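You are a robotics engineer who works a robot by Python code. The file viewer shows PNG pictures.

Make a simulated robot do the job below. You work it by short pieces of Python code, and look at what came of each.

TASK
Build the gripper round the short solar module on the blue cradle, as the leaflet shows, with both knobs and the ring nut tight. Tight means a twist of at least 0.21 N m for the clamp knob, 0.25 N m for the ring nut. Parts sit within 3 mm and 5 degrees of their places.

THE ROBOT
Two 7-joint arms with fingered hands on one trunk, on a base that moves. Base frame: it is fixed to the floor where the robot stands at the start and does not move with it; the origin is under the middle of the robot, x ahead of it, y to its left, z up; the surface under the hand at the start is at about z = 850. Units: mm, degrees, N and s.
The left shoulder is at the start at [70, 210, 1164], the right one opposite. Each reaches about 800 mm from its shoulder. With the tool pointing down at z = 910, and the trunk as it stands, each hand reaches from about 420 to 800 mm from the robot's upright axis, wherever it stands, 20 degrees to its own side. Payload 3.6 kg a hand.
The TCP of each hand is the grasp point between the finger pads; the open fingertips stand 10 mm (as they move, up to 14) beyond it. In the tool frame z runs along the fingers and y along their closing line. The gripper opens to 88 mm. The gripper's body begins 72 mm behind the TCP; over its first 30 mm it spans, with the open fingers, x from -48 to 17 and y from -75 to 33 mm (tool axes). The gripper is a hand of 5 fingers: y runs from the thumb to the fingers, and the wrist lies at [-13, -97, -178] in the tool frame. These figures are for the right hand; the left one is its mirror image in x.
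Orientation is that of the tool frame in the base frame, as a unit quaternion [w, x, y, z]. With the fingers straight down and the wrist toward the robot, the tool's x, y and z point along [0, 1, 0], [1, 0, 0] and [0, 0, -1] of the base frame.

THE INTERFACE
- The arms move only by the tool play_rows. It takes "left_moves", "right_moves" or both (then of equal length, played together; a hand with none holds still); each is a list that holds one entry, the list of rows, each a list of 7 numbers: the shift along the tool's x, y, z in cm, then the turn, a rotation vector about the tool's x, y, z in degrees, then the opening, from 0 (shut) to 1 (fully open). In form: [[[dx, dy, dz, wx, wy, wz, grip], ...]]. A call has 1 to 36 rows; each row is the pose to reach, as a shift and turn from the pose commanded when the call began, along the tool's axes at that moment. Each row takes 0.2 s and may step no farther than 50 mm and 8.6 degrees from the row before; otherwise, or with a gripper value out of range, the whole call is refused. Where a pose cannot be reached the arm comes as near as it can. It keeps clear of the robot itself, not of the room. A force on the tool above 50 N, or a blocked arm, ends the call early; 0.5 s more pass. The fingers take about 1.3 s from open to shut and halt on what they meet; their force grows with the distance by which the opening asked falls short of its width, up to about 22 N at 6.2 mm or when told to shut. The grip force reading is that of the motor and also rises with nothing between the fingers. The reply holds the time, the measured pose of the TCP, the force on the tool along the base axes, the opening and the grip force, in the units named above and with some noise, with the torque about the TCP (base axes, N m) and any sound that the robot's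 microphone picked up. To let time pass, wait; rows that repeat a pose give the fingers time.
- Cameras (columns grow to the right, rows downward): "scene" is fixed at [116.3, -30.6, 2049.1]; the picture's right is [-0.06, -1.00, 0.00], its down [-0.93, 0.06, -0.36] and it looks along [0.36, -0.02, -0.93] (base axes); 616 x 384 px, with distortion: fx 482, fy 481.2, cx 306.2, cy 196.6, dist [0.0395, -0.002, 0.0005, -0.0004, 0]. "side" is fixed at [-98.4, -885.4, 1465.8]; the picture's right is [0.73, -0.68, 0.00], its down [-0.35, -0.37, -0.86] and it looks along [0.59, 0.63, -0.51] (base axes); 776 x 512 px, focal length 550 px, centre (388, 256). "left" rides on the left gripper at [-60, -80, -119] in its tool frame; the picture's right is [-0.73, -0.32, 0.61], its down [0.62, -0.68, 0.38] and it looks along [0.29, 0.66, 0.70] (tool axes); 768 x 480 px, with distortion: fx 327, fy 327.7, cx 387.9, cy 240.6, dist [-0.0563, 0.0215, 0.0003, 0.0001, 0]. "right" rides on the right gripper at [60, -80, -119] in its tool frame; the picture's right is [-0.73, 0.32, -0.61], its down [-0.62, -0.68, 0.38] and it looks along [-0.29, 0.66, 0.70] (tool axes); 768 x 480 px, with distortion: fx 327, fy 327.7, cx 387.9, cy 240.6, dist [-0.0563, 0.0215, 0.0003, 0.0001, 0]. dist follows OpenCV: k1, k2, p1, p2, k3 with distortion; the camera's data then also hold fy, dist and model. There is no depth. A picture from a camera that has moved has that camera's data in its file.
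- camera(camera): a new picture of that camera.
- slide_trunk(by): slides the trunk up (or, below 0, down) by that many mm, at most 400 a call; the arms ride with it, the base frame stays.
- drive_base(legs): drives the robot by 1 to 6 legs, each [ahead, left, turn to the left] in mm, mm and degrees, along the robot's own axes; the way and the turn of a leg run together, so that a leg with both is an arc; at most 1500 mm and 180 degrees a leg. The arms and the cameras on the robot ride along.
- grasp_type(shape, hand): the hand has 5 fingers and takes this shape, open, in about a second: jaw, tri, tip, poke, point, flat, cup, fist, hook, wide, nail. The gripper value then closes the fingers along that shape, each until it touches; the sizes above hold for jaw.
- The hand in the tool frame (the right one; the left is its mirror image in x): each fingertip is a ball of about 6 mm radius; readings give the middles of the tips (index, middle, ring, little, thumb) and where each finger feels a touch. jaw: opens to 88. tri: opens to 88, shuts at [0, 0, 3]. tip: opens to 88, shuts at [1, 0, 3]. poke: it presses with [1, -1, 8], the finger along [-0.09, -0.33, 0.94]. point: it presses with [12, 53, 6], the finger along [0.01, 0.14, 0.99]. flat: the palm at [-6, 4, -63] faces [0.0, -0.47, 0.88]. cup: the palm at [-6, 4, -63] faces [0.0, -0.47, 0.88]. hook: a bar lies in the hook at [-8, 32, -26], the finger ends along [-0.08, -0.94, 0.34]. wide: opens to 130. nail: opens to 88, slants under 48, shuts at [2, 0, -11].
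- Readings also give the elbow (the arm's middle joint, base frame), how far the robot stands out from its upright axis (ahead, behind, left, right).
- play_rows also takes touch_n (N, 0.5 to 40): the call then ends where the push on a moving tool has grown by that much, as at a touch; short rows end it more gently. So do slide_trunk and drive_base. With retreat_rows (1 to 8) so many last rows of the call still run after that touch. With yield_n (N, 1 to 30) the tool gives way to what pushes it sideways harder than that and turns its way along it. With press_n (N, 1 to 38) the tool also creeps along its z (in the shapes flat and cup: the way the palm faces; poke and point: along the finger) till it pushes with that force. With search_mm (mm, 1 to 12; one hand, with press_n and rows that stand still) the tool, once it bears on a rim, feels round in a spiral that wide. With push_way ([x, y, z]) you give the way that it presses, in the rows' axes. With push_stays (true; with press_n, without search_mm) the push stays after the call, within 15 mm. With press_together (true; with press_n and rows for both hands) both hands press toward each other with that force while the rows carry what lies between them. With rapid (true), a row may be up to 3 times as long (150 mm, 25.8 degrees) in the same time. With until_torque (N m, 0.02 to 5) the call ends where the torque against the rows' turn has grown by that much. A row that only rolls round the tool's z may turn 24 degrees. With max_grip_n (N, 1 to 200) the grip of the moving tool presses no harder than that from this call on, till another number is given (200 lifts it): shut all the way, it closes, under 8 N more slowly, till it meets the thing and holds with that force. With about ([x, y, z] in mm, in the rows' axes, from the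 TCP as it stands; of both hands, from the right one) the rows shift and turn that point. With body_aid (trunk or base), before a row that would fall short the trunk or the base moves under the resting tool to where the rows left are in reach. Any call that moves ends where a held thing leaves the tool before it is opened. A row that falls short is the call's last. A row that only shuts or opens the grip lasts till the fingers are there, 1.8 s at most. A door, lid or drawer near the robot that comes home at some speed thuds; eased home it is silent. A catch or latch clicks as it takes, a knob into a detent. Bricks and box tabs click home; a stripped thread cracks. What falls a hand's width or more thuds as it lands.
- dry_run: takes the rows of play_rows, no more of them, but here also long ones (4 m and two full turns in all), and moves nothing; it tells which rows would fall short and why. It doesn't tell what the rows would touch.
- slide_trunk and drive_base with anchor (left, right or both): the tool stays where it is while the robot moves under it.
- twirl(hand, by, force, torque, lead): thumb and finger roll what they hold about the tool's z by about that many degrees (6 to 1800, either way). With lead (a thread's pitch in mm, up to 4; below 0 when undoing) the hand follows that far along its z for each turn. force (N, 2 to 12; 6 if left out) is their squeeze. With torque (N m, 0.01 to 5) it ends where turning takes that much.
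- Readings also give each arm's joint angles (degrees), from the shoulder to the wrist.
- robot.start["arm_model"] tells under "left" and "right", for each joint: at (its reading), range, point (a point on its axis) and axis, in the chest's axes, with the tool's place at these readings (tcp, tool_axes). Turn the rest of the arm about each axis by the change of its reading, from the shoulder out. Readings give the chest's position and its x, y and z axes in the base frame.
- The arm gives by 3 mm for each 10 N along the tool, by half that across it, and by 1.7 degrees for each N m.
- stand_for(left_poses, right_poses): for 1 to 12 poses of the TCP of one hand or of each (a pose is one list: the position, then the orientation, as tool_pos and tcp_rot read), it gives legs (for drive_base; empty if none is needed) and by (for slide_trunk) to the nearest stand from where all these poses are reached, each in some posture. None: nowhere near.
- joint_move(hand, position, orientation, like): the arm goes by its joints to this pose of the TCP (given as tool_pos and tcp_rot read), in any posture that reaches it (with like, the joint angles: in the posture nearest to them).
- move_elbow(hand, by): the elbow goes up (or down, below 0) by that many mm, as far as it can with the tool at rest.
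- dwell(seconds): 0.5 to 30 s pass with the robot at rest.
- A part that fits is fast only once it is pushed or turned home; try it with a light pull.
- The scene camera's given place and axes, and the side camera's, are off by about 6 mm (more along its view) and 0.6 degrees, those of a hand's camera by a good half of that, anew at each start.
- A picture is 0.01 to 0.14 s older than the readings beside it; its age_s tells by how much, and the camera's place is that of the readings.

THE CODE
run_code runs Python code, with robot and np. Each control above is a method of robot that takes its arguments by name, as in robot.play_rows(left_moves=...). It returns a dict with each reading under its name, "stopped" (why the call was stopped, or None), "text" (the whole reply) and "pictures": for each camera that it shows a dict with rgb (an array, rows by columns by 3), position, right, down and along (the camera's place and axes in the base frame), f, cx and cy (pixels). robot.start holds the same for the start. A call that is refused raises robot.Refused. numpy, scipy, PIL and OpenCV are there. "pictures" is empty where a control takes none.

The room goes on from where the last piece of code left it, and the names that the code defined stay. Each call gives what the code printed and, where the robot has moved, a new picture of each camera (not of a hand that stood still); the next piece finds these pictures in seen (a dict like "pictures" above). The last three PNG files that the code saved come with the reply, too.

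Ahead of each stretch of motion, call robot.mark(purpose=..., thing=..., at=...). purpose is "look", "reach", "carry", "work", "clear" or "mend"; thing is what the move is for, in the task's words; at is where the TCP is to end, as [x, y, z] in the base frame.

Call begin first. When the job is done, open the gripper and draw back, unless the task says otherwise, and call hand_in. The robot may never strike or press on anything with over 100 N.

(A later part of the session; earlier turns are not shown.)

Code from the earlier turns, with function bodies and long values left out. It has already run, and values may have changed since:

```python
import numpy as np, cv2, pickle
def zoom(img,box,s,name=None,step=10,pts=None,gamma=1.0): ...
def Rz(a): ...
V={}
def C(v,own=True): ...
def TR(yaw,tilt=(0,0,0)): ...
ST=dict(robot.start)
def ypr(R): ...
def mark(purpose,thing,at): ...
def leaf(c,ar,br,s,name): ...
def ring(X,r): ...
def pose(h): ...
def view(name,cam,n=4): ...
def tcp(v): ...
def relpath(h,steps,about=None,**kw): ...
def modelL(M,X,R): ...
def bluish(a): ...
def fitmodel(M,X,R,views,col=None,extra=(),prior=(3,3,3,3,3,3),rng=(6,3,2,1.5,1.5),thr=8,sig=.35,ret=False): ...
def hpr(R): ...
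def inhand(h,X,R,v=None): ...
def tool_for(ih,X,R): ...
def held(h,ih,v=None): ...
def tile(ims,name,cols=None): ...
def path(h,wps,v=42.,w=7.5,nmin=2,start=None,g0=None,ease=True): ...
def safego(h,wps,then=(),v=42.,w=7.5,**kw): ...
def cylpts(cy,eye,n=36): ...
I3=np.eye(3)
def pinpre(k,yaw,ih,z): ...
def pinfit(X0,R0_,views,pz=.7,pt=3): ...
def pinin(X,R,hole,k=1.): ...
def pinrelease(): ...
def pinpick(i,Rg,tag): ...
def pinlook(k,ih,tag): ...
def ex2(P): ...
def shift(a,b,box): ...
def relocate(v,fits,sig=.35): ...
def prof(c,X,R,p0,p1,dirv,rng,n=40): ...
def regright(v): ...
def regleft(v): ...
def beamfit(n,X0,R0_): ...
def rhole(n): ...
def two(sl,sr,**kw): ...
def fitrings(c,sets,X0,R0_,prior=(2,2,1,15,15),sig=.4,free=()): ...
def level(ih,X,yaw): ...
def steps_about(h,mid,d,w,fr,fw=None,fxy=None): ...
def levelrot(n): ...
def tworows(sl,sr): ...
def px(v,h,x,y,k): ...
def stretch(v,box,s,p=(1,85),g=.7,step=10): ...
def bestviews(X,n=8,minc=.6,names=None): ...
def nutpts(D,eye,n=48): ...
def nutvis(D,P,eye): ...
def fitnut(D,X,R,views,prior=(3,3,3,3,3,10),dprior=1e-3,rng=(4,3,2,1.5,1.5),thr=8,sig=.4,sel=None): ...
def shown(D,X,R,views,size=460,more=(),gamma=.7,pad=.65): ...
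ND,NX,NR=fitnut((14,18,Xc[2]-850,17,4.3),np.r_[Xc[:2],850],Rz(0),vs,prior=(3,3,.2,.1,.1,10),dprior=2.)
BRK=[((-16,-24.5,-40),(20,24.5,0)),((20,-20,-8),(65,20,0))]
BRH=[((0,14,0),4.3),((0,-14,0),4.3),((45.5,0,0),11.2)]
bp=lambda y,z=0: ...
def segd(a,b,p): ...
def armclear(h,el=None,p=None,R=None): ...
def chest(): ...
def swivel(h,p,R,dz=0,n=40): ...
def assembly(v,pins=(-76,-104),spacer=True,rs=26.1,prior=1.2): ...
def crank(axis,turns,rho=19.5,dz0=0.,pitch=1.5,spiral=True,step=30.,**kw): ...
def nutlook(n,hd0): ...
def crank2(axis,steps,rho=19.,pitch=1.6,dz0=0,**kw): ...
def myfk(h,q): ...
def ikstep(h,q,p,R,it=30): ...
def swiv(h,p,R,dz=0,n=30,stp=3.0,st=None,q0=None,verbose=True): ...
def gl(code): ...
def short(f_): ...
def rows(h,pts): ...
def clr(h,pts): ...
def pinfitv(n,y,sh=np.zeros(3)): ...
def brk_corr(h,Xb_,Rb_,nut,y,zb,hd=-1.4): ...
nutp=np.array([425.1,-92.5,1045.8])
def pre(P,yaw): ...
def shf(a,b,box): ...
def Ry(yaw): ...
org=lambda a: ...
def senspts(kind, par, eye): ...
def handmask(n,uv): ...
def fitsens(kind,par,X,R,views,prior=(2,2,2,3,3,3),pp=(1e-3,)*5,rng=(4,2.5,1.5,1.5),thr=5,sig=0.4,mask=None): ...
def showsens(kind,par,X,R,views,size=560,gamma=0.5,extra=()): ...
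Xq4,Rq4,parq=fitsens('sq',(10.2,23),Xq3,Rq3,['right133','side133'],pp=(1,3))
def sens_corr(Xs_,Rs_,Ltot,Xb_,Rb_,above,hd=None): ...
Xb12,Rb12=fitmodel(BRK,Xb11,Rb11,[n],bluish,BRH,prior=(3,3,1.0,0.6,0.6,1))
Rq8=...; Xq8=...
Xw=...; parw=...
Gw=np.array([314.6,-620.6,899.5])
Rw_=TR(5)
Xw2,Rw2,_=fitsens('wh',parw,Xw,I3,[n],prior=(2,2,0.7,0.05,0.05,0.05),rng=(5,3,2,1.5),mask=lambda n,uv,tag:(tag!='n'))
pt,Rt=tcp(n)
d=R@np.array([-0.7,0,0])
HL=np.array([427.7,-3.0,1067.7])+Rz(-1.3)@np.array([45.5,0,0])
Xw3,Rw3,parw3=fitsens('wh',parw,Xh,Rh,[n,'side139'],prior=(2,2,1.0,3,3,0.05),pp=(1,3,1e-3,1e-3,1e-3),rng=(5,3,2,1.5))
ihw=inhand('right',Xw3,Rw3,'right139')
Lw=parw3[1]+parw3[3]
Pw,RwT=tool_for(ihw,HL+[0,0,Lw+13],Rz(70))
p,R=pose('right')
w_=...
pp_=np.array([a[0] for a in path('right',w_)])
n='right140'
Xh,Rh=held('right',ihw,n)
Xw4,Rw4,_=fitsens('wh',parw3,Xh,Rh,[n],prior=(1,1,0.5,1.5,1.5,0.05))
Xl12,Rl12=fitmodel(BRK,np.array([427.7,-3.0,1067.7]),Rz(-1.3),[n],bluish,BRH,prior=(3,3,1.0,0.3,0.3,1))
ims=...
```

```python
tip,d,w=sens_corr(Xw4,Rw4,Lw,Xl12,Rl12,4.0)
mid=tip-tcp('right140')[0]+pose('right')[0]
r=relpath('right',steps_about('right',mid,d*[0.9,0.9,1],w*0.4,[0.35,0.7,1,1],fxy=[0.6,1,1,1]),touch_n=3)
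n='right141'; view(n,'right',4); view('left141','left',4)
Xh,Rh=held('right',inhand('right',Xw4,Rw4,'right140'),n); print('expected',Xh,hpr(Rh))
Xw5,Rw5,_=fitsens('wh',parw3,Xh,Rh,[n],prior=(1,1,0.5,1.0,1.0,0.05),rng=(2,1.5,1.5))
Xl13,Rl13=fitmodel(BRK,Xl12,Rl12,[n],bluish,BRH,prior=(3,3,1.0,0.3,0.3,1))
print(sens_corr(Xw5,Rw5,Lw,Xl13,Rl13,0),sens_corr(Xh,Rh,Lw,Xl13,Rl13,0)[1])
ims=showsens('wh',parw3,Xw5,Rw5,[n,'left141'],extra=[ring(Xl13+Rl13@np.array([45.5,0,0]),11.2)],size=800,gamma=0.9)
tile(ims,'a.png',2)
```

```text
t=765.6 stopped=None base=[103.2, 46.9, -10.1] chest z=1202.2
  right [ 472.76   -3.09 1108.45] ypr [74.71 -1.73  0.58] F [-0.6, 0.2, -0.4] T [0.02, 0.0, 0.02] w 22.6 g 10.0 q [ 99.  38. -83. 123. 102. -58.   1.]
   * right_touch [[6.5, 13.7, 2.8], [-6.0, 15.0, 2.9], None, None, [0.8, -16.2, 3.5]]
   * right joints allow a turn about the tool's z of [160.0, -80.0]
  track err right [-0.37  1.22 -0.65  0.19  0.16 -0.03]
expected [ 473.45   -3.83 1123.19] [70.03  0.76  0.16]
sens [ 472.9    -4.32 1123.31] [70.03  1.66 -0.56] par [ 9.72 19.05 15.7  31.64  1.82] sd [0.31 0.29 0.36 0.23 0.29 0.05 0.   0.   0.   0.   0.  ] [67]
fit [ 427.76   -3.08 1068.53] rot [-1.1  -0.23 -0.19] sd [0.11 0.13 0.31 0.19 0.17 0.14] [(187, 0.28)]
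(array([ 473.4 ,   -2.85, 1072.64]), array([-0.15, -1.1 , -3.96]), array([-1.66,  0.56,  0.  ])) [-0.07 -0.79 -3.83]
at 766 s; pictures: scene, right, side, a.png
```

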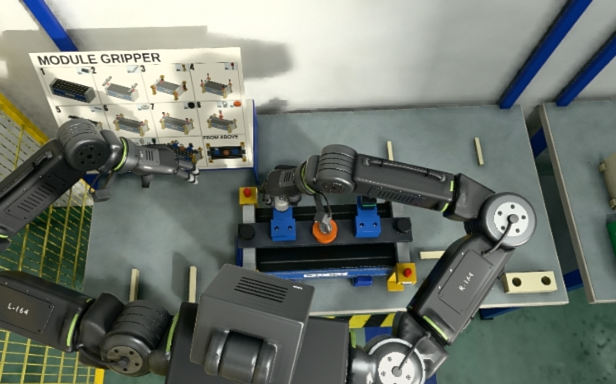

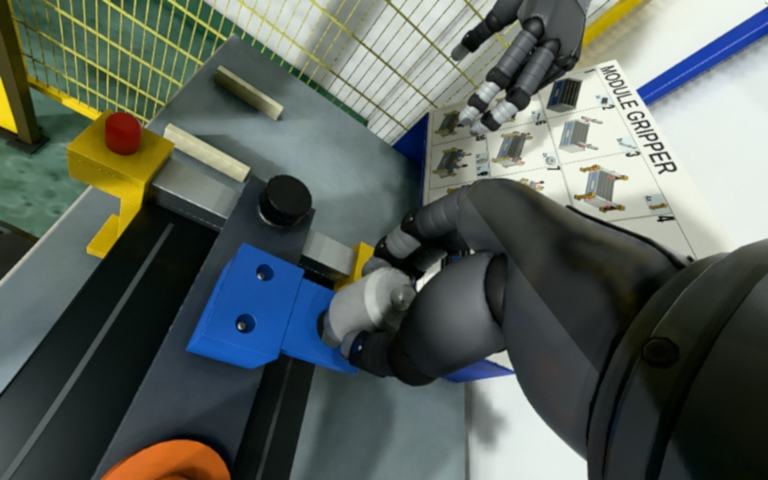

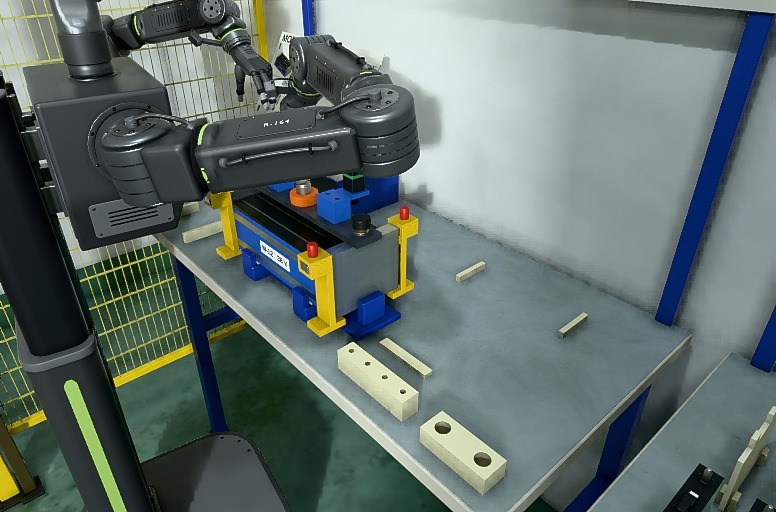

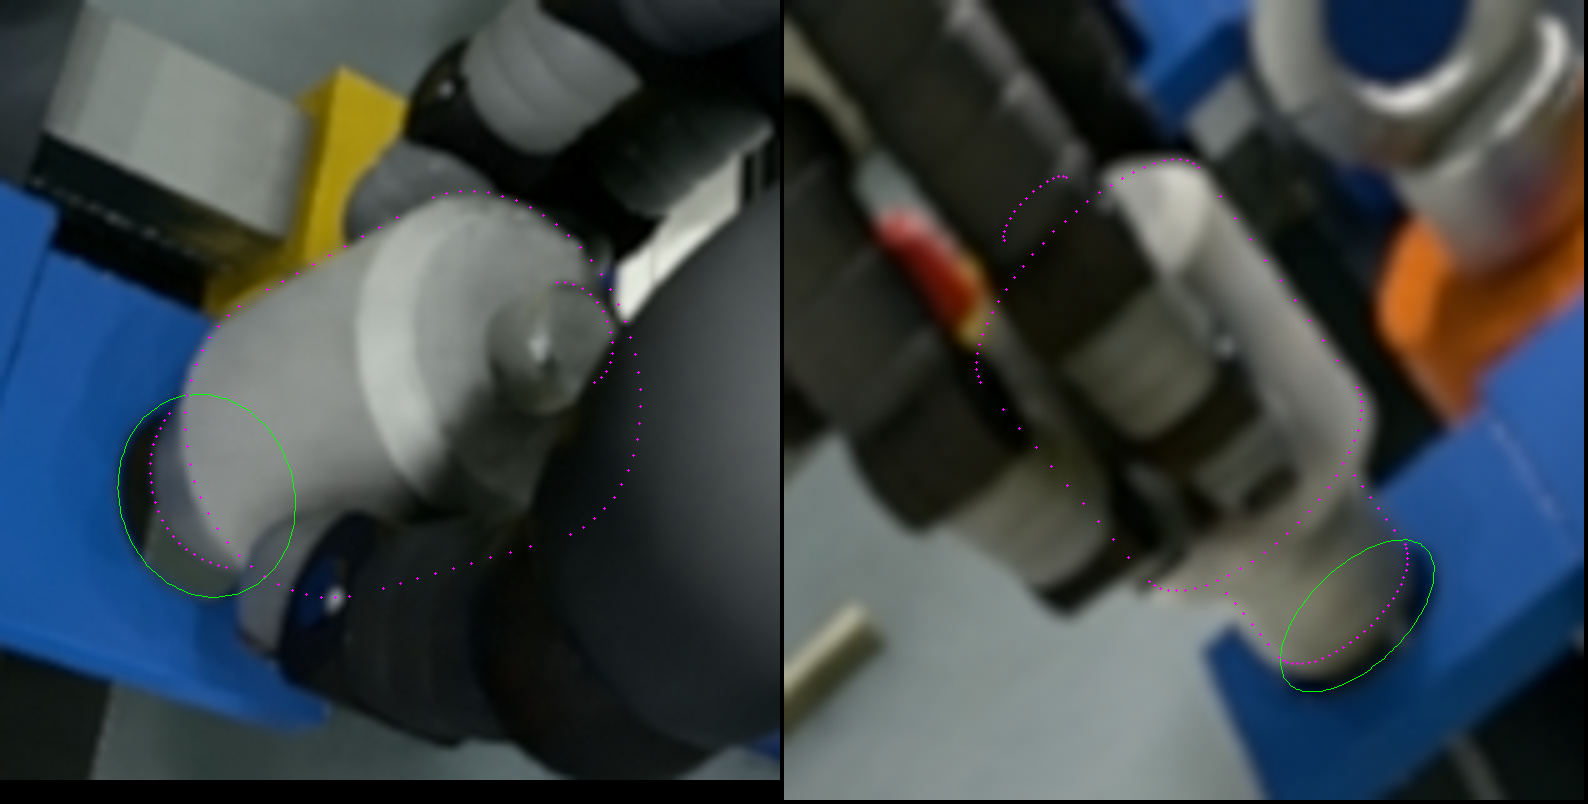

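```python
d=np.array([-0.1,-1.1,-26.0])
fr=[0.0,0.07,0.16,0.3,0.46,0.62,0.78,0.9,1.0]
r=relpath('right',[(d*[1,1,f],(0,0,0)) for f in fr],touch_n=4)
n='right142'; view(n,'right',4); view('left142','left',4)
Xh,Rh=held('right',inhand('right',Xw5,Rw5,'right141'),n); print('expected',Xh,hpr(Rh))
Xw6,Rw6,_=fitsens('wh',parw3,Xh,Rh,[n],prior=(1,1,1,1.0,1.0,0.05),rng=(3,2,1.5,1.5),mask=lambda n,uv,tag:(tag!='n'))
Xl14,Rl14=fitmodel(BRK,Xl13,Rl13,[n],bluish,BRH,prior=(3,3,1.0,0.5,0.5,1))
print('sensor shoulder in bracket',Rl14.T@(Xw6+Rw6@np.array([0,0,-parw3[3]])-Xl14))
ims=showsens('wh',parw3,Xw6,Rw6,[n,'left142'],extra=modelL(BRK,Xl14,Rl14),size=800,gamma=0.9)
tile(ims,'a.png',2)
```

```text
t=768.0 stopped=None base=[103.2, 46.9, -10.1] chest z=1202.3
  right [ 472.98   -4.49 1085.97] ypr [74.72 -1.68  0.5 ] F [0.5, 0.6, 4.1] T [-0.05, 0.04, 0.02] w 22.3 g 10.1 q [ 96.  38. -85. 124.  99. -56.   1.]
   * right_touch [[4.9, 13.9, 2.6], [-7.4, 14.2, 3.1], None, None, [0.1, -15.5, 2.4]]
   * right joints allow a turn about the tool's z of [170.0, -80.0]
  track err right [-0.03  0.74  1.75  0.08  0.06 -0.02]
expected [ 473.1    -5.7  1100.82] [70.05  1.59 -0.63]
sens [ 472.81   -6.58 1102.49] [70.03  0.08  1.08] par [ 9.72 19.05 15.7  31.64  1.82] sd [0.33 0.32 0.44 0.43 0.53 0.05 0.   0.   0.   0.   0.  ] [47]
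fit [ 427.12   -3.49 1068.79] rot [-1.61 -0.15  0.2 ] sd [0.11 0.14 0.3  0.2  0.17 0.16] [(164, 0.33)]
sensor shoulder in bracket [45.16 -1.79  2.22]
at 768 s; pictures: scene, right, side, a.png
```

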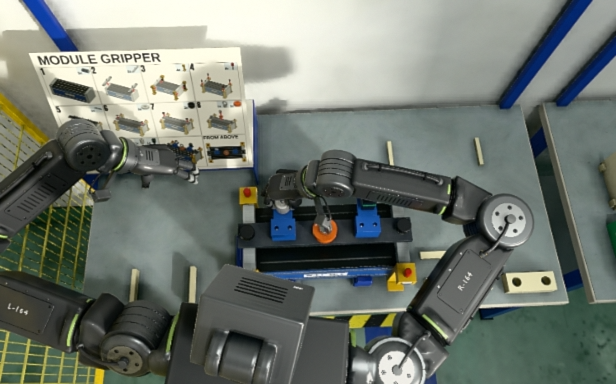

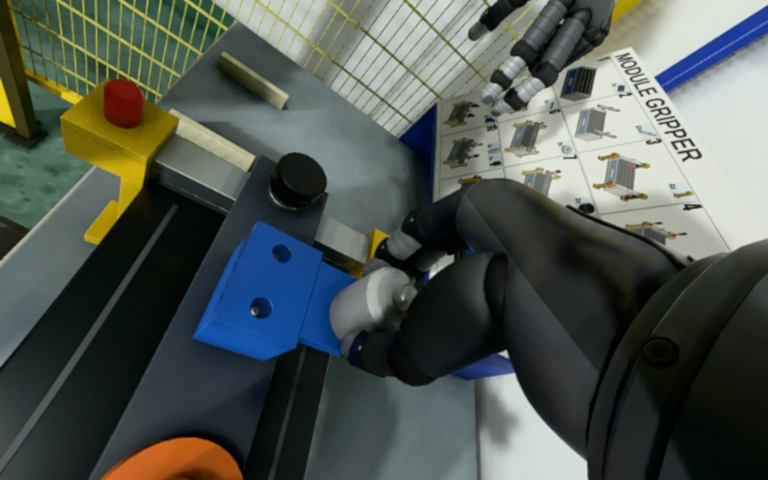

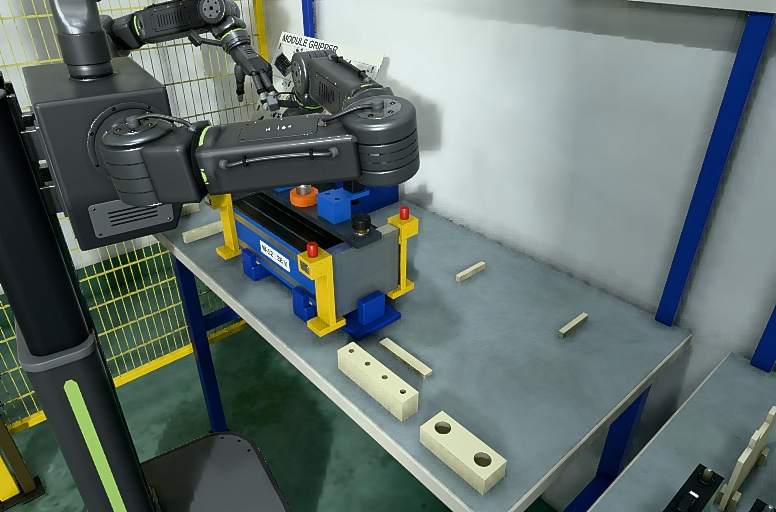

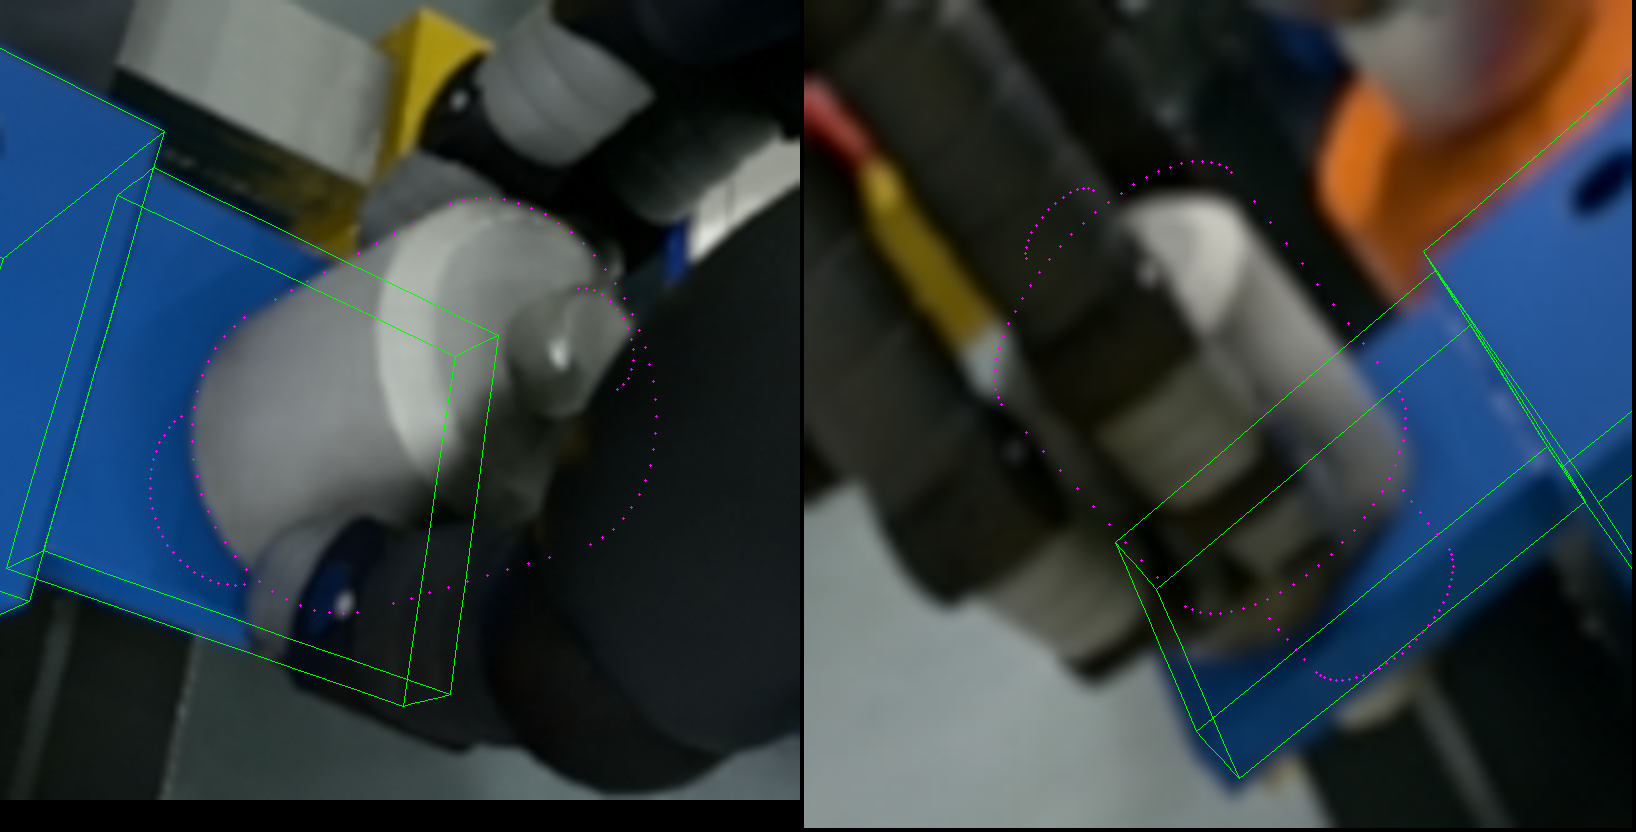

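```python
p,R=pose('right')
mark('clear','white sensor',p+[0,-4,50])
r=relpath('right',[((0,0,0.5),(0,0,0),0.55),((0,0,14),(0,0,0),0.6),((0,-1,32),(0,0,0),0.62),((0,-4,50),(0,0,0),0.65)])
n='right143'; view(n,'right',4); view('left143','left',4)
Xl15,Rl15=fitmodel(BRK,Xl14,Rl14,[n],bluish,BRH,prior=(3,3,1.0,0.8,0.8,1))
Xw7,Rw7,_=fitsens('wh',parw3,Xl15+Rl15@np.array([45.5,0,parw3[3]]),Rl15,[n],prior=(2,2,0.2,0.3,0.3,0.05),rng=(4,3,2,1.5,1.5),mask=lambda n,uv,tag:(tag!='n'))
print('sensor shoulder in bracket',Rl15.T@(Xw7+Rw7@np.array([0,0,-parw3[3]])-Xl15))
Xl16,Rl16=fitmodel(BRK,Xl15,Rl15,['left143'],bluish,BRH,prior=(3,1.0,2,0.8,0.8,1))
Xw8,Rw8,_=fitsens('wh',parw3,Xl16+Rl16@(Rl15.T@(Xw7-Xl15)),Rl16,['left143'],prior=(2,0.3,2,0.3,2,0.05),rng=(3,2,1.5,1.5),mask=lambda n,uv,tag:(tag!='n'))
print('left cam: sensor shoulder in bracket',Rl16.T@(Xw8+Rw8@np.array([0,0,-parw3[3]])-Xl16))
ims=showsens('wh',parw3,Xw7,Rw7,[n],extra=modelL(BRK,Xl15,Rl15),size=800,gamma=0.9)+showsens('wh',parw3,Xw8,Rw8,['left143'],extra=modelL(BRK,Xl16,Rl16),size=800,gamma=0.9)
tile(ims,'a.png',2)
```

```text
t=770.5 stopped=None base=[103.2, 46.9, -10.1] chest z=1200.4
  right [ 474.55   -8.81 1134.21] ypr [74.65 -1.81  0.55] F [0.5, -0.4, -0.5] T [0.0, -0.03, 0.0] w 60.7 g 0.1 q [102.  38. -81. 121. 107. -60.  -0.]
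   * right joints allow a turn about the tool's z of [160.0, -70.0]
  track err right [ 1.59  0.21  0.76  0.2   0.05 -0.09]
fit [ 427.62   -3.85 1068.96] rot [-1.83 -0.31 -0.34] sd [0.12 0.16 0.4  0.25 0.2  0.15] [(170, 0.27)]
sens [ 473.67   -5.88 1101.2 ] [-1.83 -0.85  0.07] par [ 9.72 19.05 15.7  31.64  1.82] sd [0.13 0.12 0.19 0.22 0.23 0.05 0.   0.   0.   0.   0.  ] [76]
sensor shoulder in bracket [46.08 -1.03  0.32]
fit [ 427.73   -2.6  1067.7 ] rot [-1.72 -0.61 -0.56] sd [0.13 0.69 0.45 0.3  0.36 0.42] [(170, 0.24)]
sens [ 473.84   -4.31 1101.73] [-1.72 -0.58  0.15] par [ 9.72 19.05 15.7  31.64  1.82] sd [0.16 0.29 0.19 0.29 0.52 0.05 0.   0.   0.   0.   0.  ] [84]
left cam: sensor shoulder in bracket [46.09 -0.67  1.92]
at 770 s; pictures: scene, right, side, a.png
```

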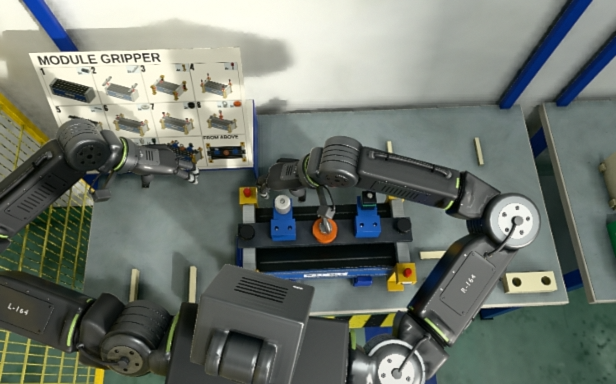

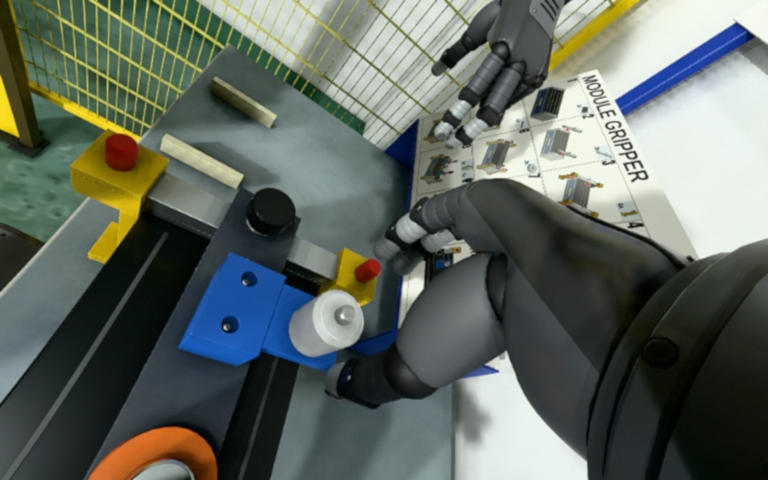

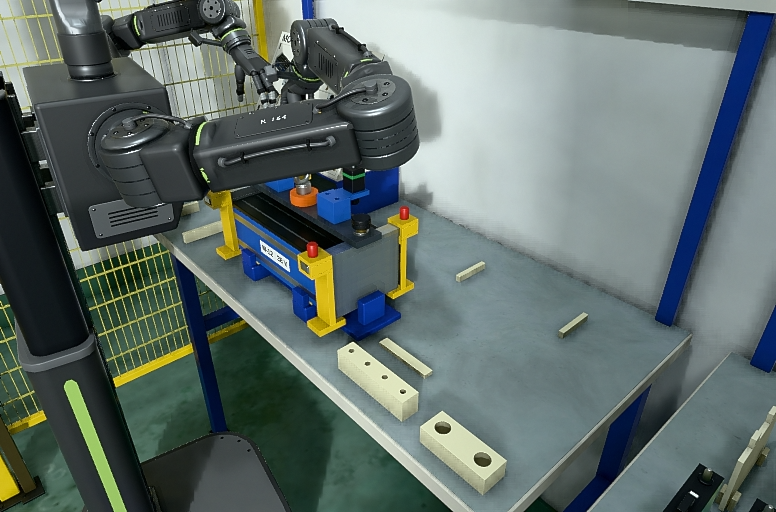

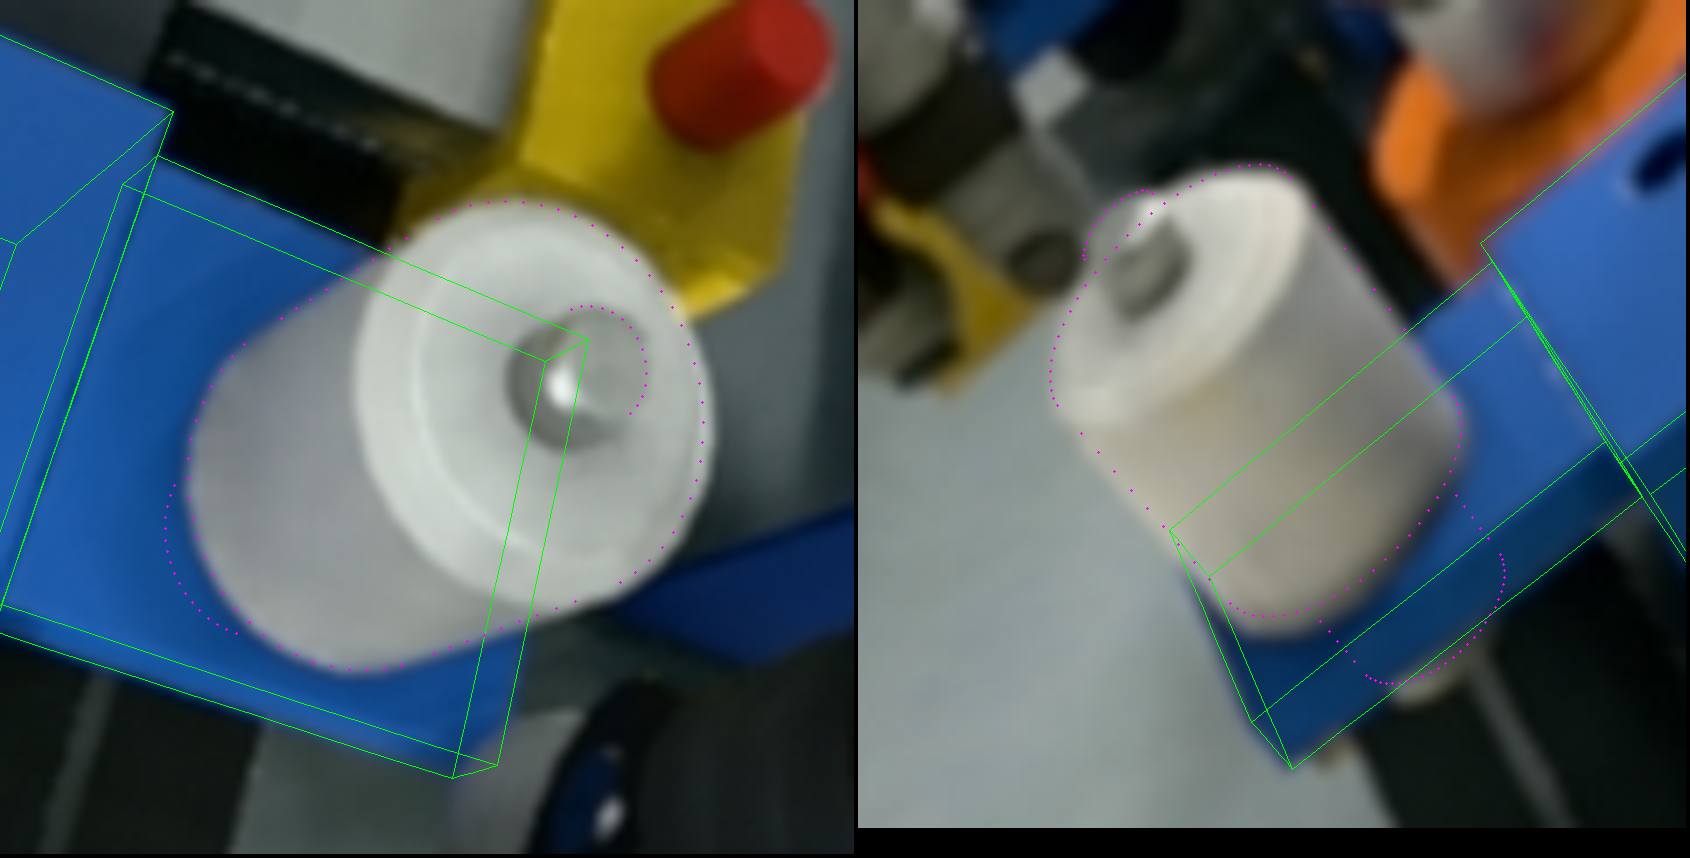

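```python
p,R=pose('right')
PrR=np.array([470,-370,1170.])
mark('clear','gripper',PrR)
r=safego('right',[(p+[4,-30,28],TR(74),0.75),(np.array([480,-190,1175.]),TR(70),0.9),(PrR,TR(66),1.0)])
for cam in ('right','left','side','scene'): view(cam+'144',cam,5)
tile([zoom(V['side144']['rgb'],(190,130,440,350),4,step=50),zoom(V['scene144']['rgb'],(225,170,425,305),5,step=50)],'a.png',2)
tile([zoom(V['right144']['rgb'],(120,40,460,400),3,step=50,gamma=0.8),zoom(V['left144']['rgb'],(340,0,680,290),3,step=50,gamma=0.8)],'b.png',2)
```

```text
t=774.3 stopped=None base=[103.2, 46.9, -10.1] chest z=1201.2
  right [ 472.2  -369.48 1169.58] ypr [66.08  0.02 -0.12] F [0.2, 0.3, 0.3] T [0.05, 0.02, -0.01] w 86.7 g 0.0 q [ 152.   72. -139.   95.  138.  -81.  -59.]
   * right joints allow a turn about the tool's z of [90.0, 0.0]
  track err right [ 2.44  0.56 -0.54 -0.02 -0.09  0.06]
at 774 s; pictures: scene, right, side, a.png, b.png
```

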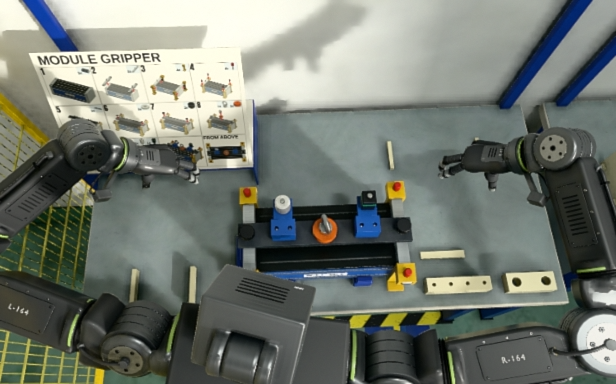

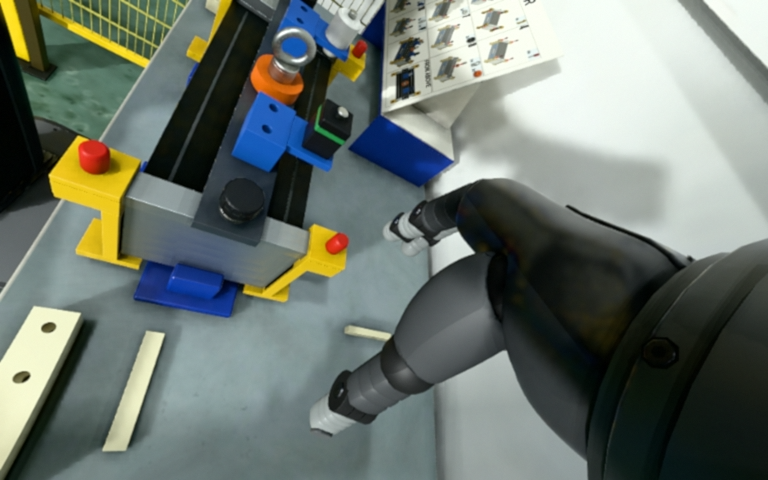

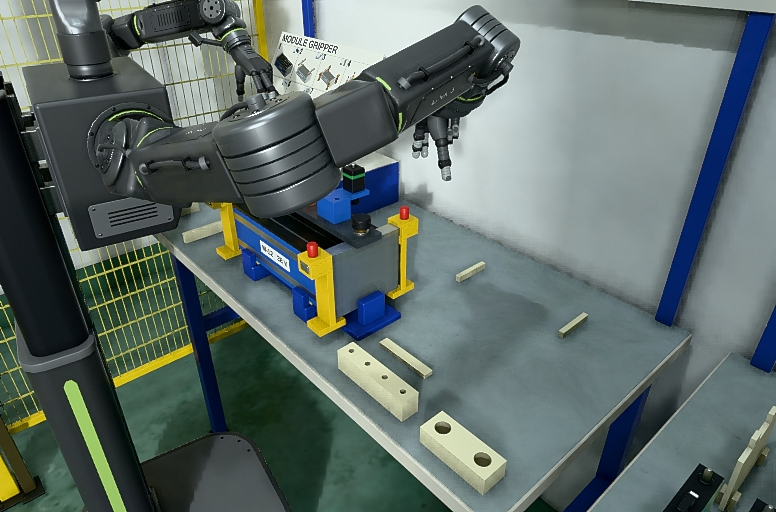

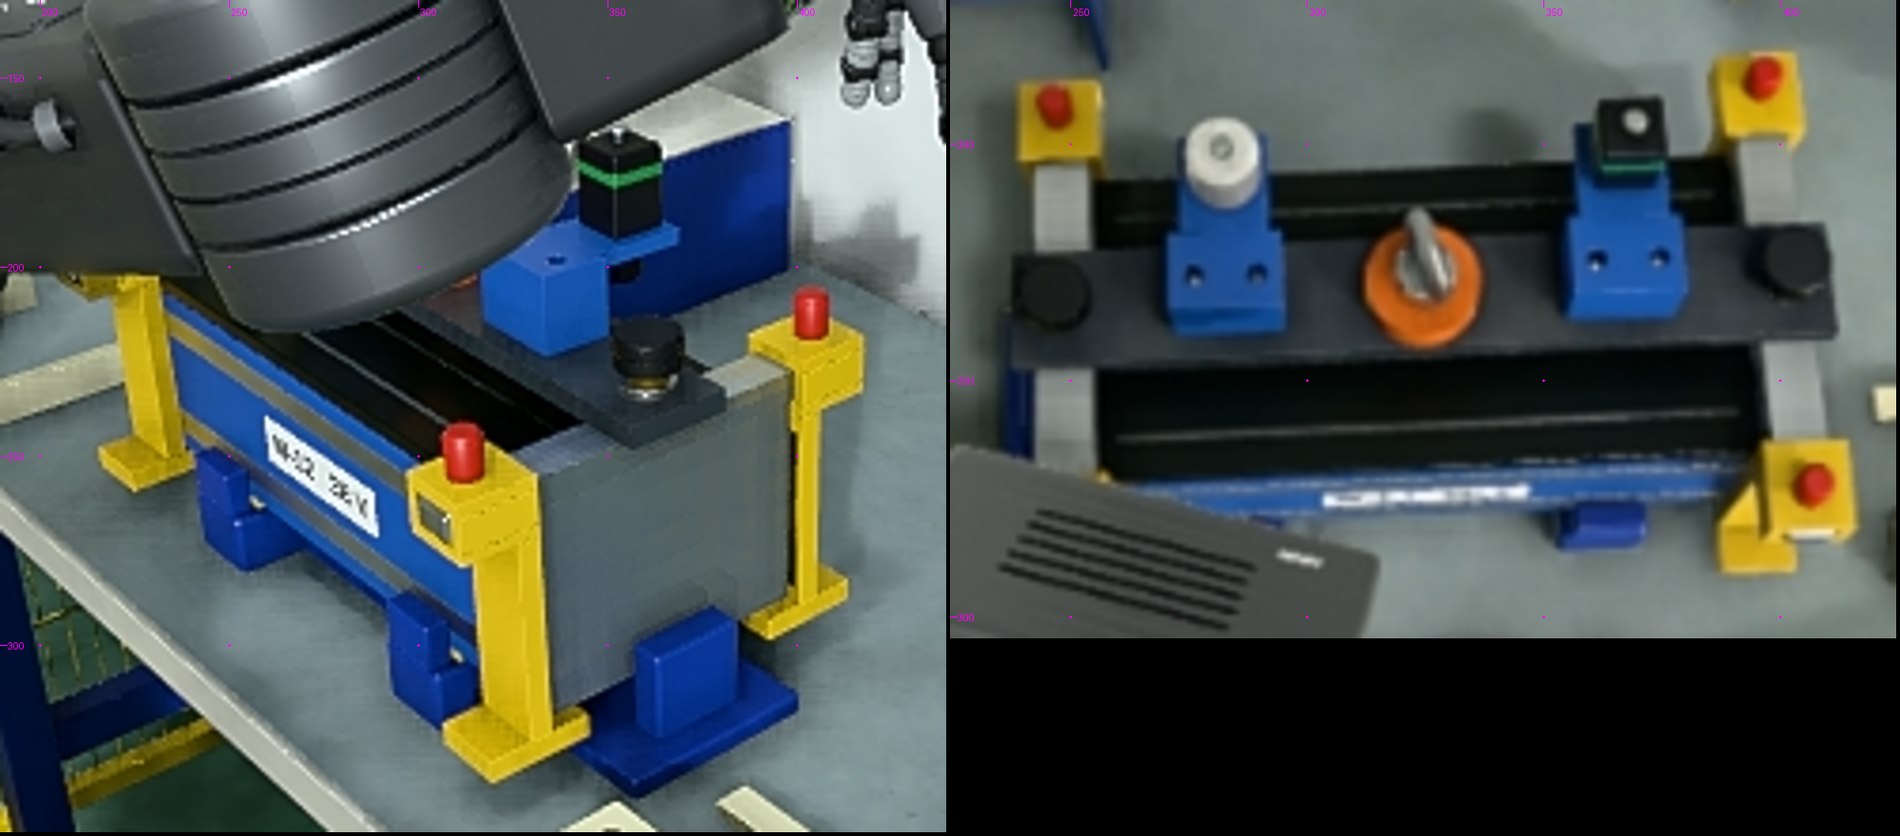

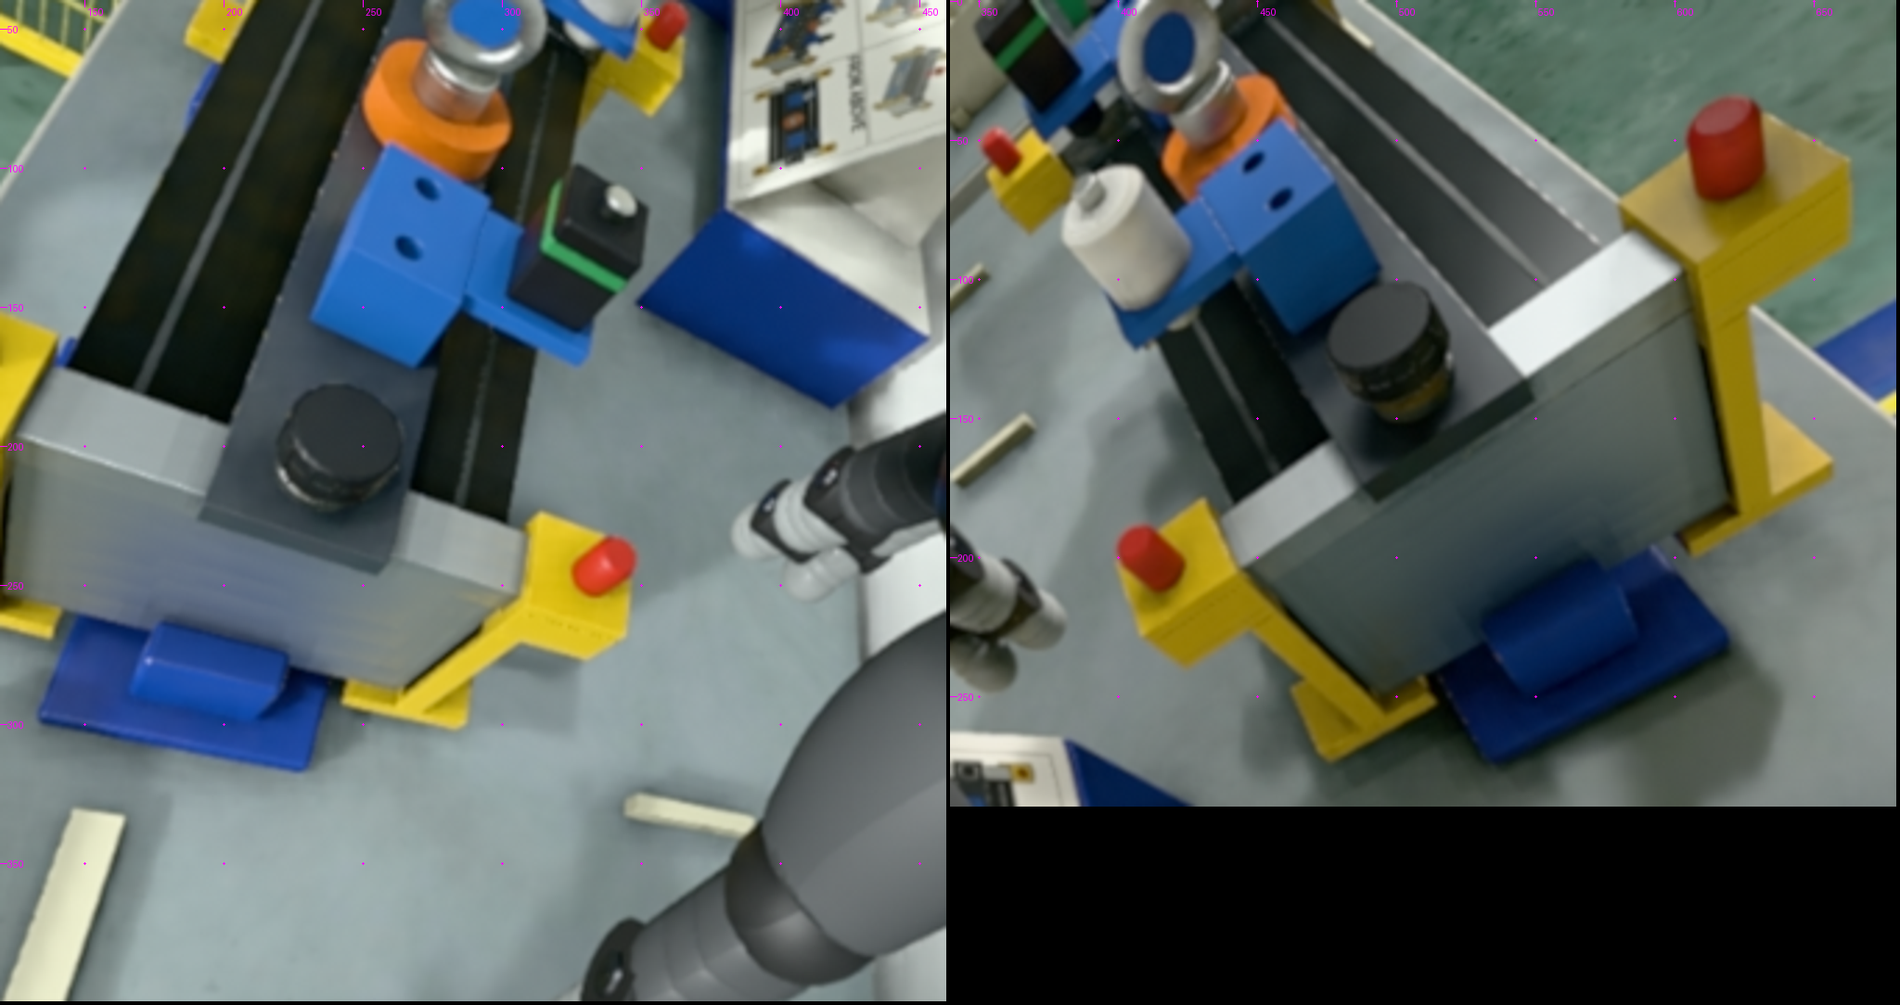

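```python
n='right144'
Xb13,Rb13=fitmodel(BRK,Xb12,Rb12,[n,'right137'],bluish,BRH,prior=(3,3,0.7,0.8,0.8,1))
Xb14,Rb14=fitmodel(BRK,Xb12-[0,0,0.7],Rb12,[n],bluish,BRH,prior=(3,3,0.05,0.8,0.8,1))
Xq9,Rq9,_=fitsens('sq',parq,Xb14+Rb14@np.array([45.5,-1,40.3]),Rb14@Rz(90.5),[n],prior=(2,2,0.1,0.3,0.3,3),mask=lambda n,uv,tag:tag!='n')
D_,Xn9,Rn9=fitnut(ND,nutp,Rz(14),[n],prior=(3,3,0.02,0.1,0.1,3))
B=Rz(1.4)
print('right bracket top rel nut',B@(Xb14-Xn9),'nominal 0,-90,21.8')
print('square sensor middle rel nut',B@(Xq9+Rq9@np.array([0,0,-28.])-Xn9),'nominal 45.5,-90,34.1', 'heading',hpr(Rq9))
D_,Xn8,Rn8=fitnut(ND,nutp,Rz(14),['right137'],prior=(3,3,0.02,0.1,0.1,3))
Xb15,Rb15=fitmodel(BRK,Xb12-[0,0,0.7],Rb12,['right137'],bluish,BRH,prior=(3,3,0.05,0.8,0.8,1))
print('137: bracket',B@(Xb15-Xn8),'sensor',B@(Xb15+Rb15@(Rb12.T@(Xq8+Rq8@np.array([0,0,-28.])-Xb12))-Xn8))
ims=[]
for n_,a in (('right105',0.88),('right106',0.88),('left131',0.63),('right116',0.63),('right117',0.63),('left121',0.38)):
    ims.append(leaf(C(n_),(a-0.13,a+0.13),(0.0,0.32),5,None))
tile(ims,'a.png',3)
tile([zoom(V['scene2']['rgb'],(80,120,560,330),3,step=100),zoom(V['scene144']['rgb'],(80,120,560,330),3,step=100)],'b.png',1)
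```

```text
fit [ 424.04 -183.63 1068.18] rot [-2.06  0.    0.68] sd [0.06 0.13 0.21 0.23 0.19 0.13] [(191, 0.41), (166, 0.25)]
fit [ 424.34 -183.45 1067.78] rot [-1.89  0.33  0.8 ] sd [0.13 0.16 0.05 0.39 0.26 0.22] [(195, 0.24)]
sens [ 471.64 -184.79 1107.47] [90.49  0.09  1.05] par [ 9.74 23.44] sd [0.15 0.23 0.1  0.28 0.25 0.86 0.   0.  ] [66]
nut [ 426.34  -93.21 1045.8 ] [14.75  0.01  0.03] D [13.91 17.51 36.52 16.99  4.26] sd [0.12 0.22 0.02 0.1  0.1  1.12] [159]
right bracket top rel nut [  0.2  -90.25  21.98] nominal 0,-90,21.8
square sensor middle rel nut [ 47.01 -90.41  33.67] nominal 45.5,-90,34.1 heading [90.49  0.09  1.05]
nut [ 425.83  -93.24 1045.8 ] [14.2  -0.    0.03] D [13.91 17.51 36.52 16.99  4.26] sd [0.11 0.13 0.02 0.1  0.1  0.89] [157]
fit [ 424.06 -183.33 1067.78] rot [-1.95 -0.38  1.32] sd [0.06 0.1  0.05 0.25 0.16 0.12] [(191, 0.13)]
137: bracket [  0.44 -90.11  21.98] sensor [ 46.53 -91.34  33.57]
at 774 s; pictures: a.png, b.png
```

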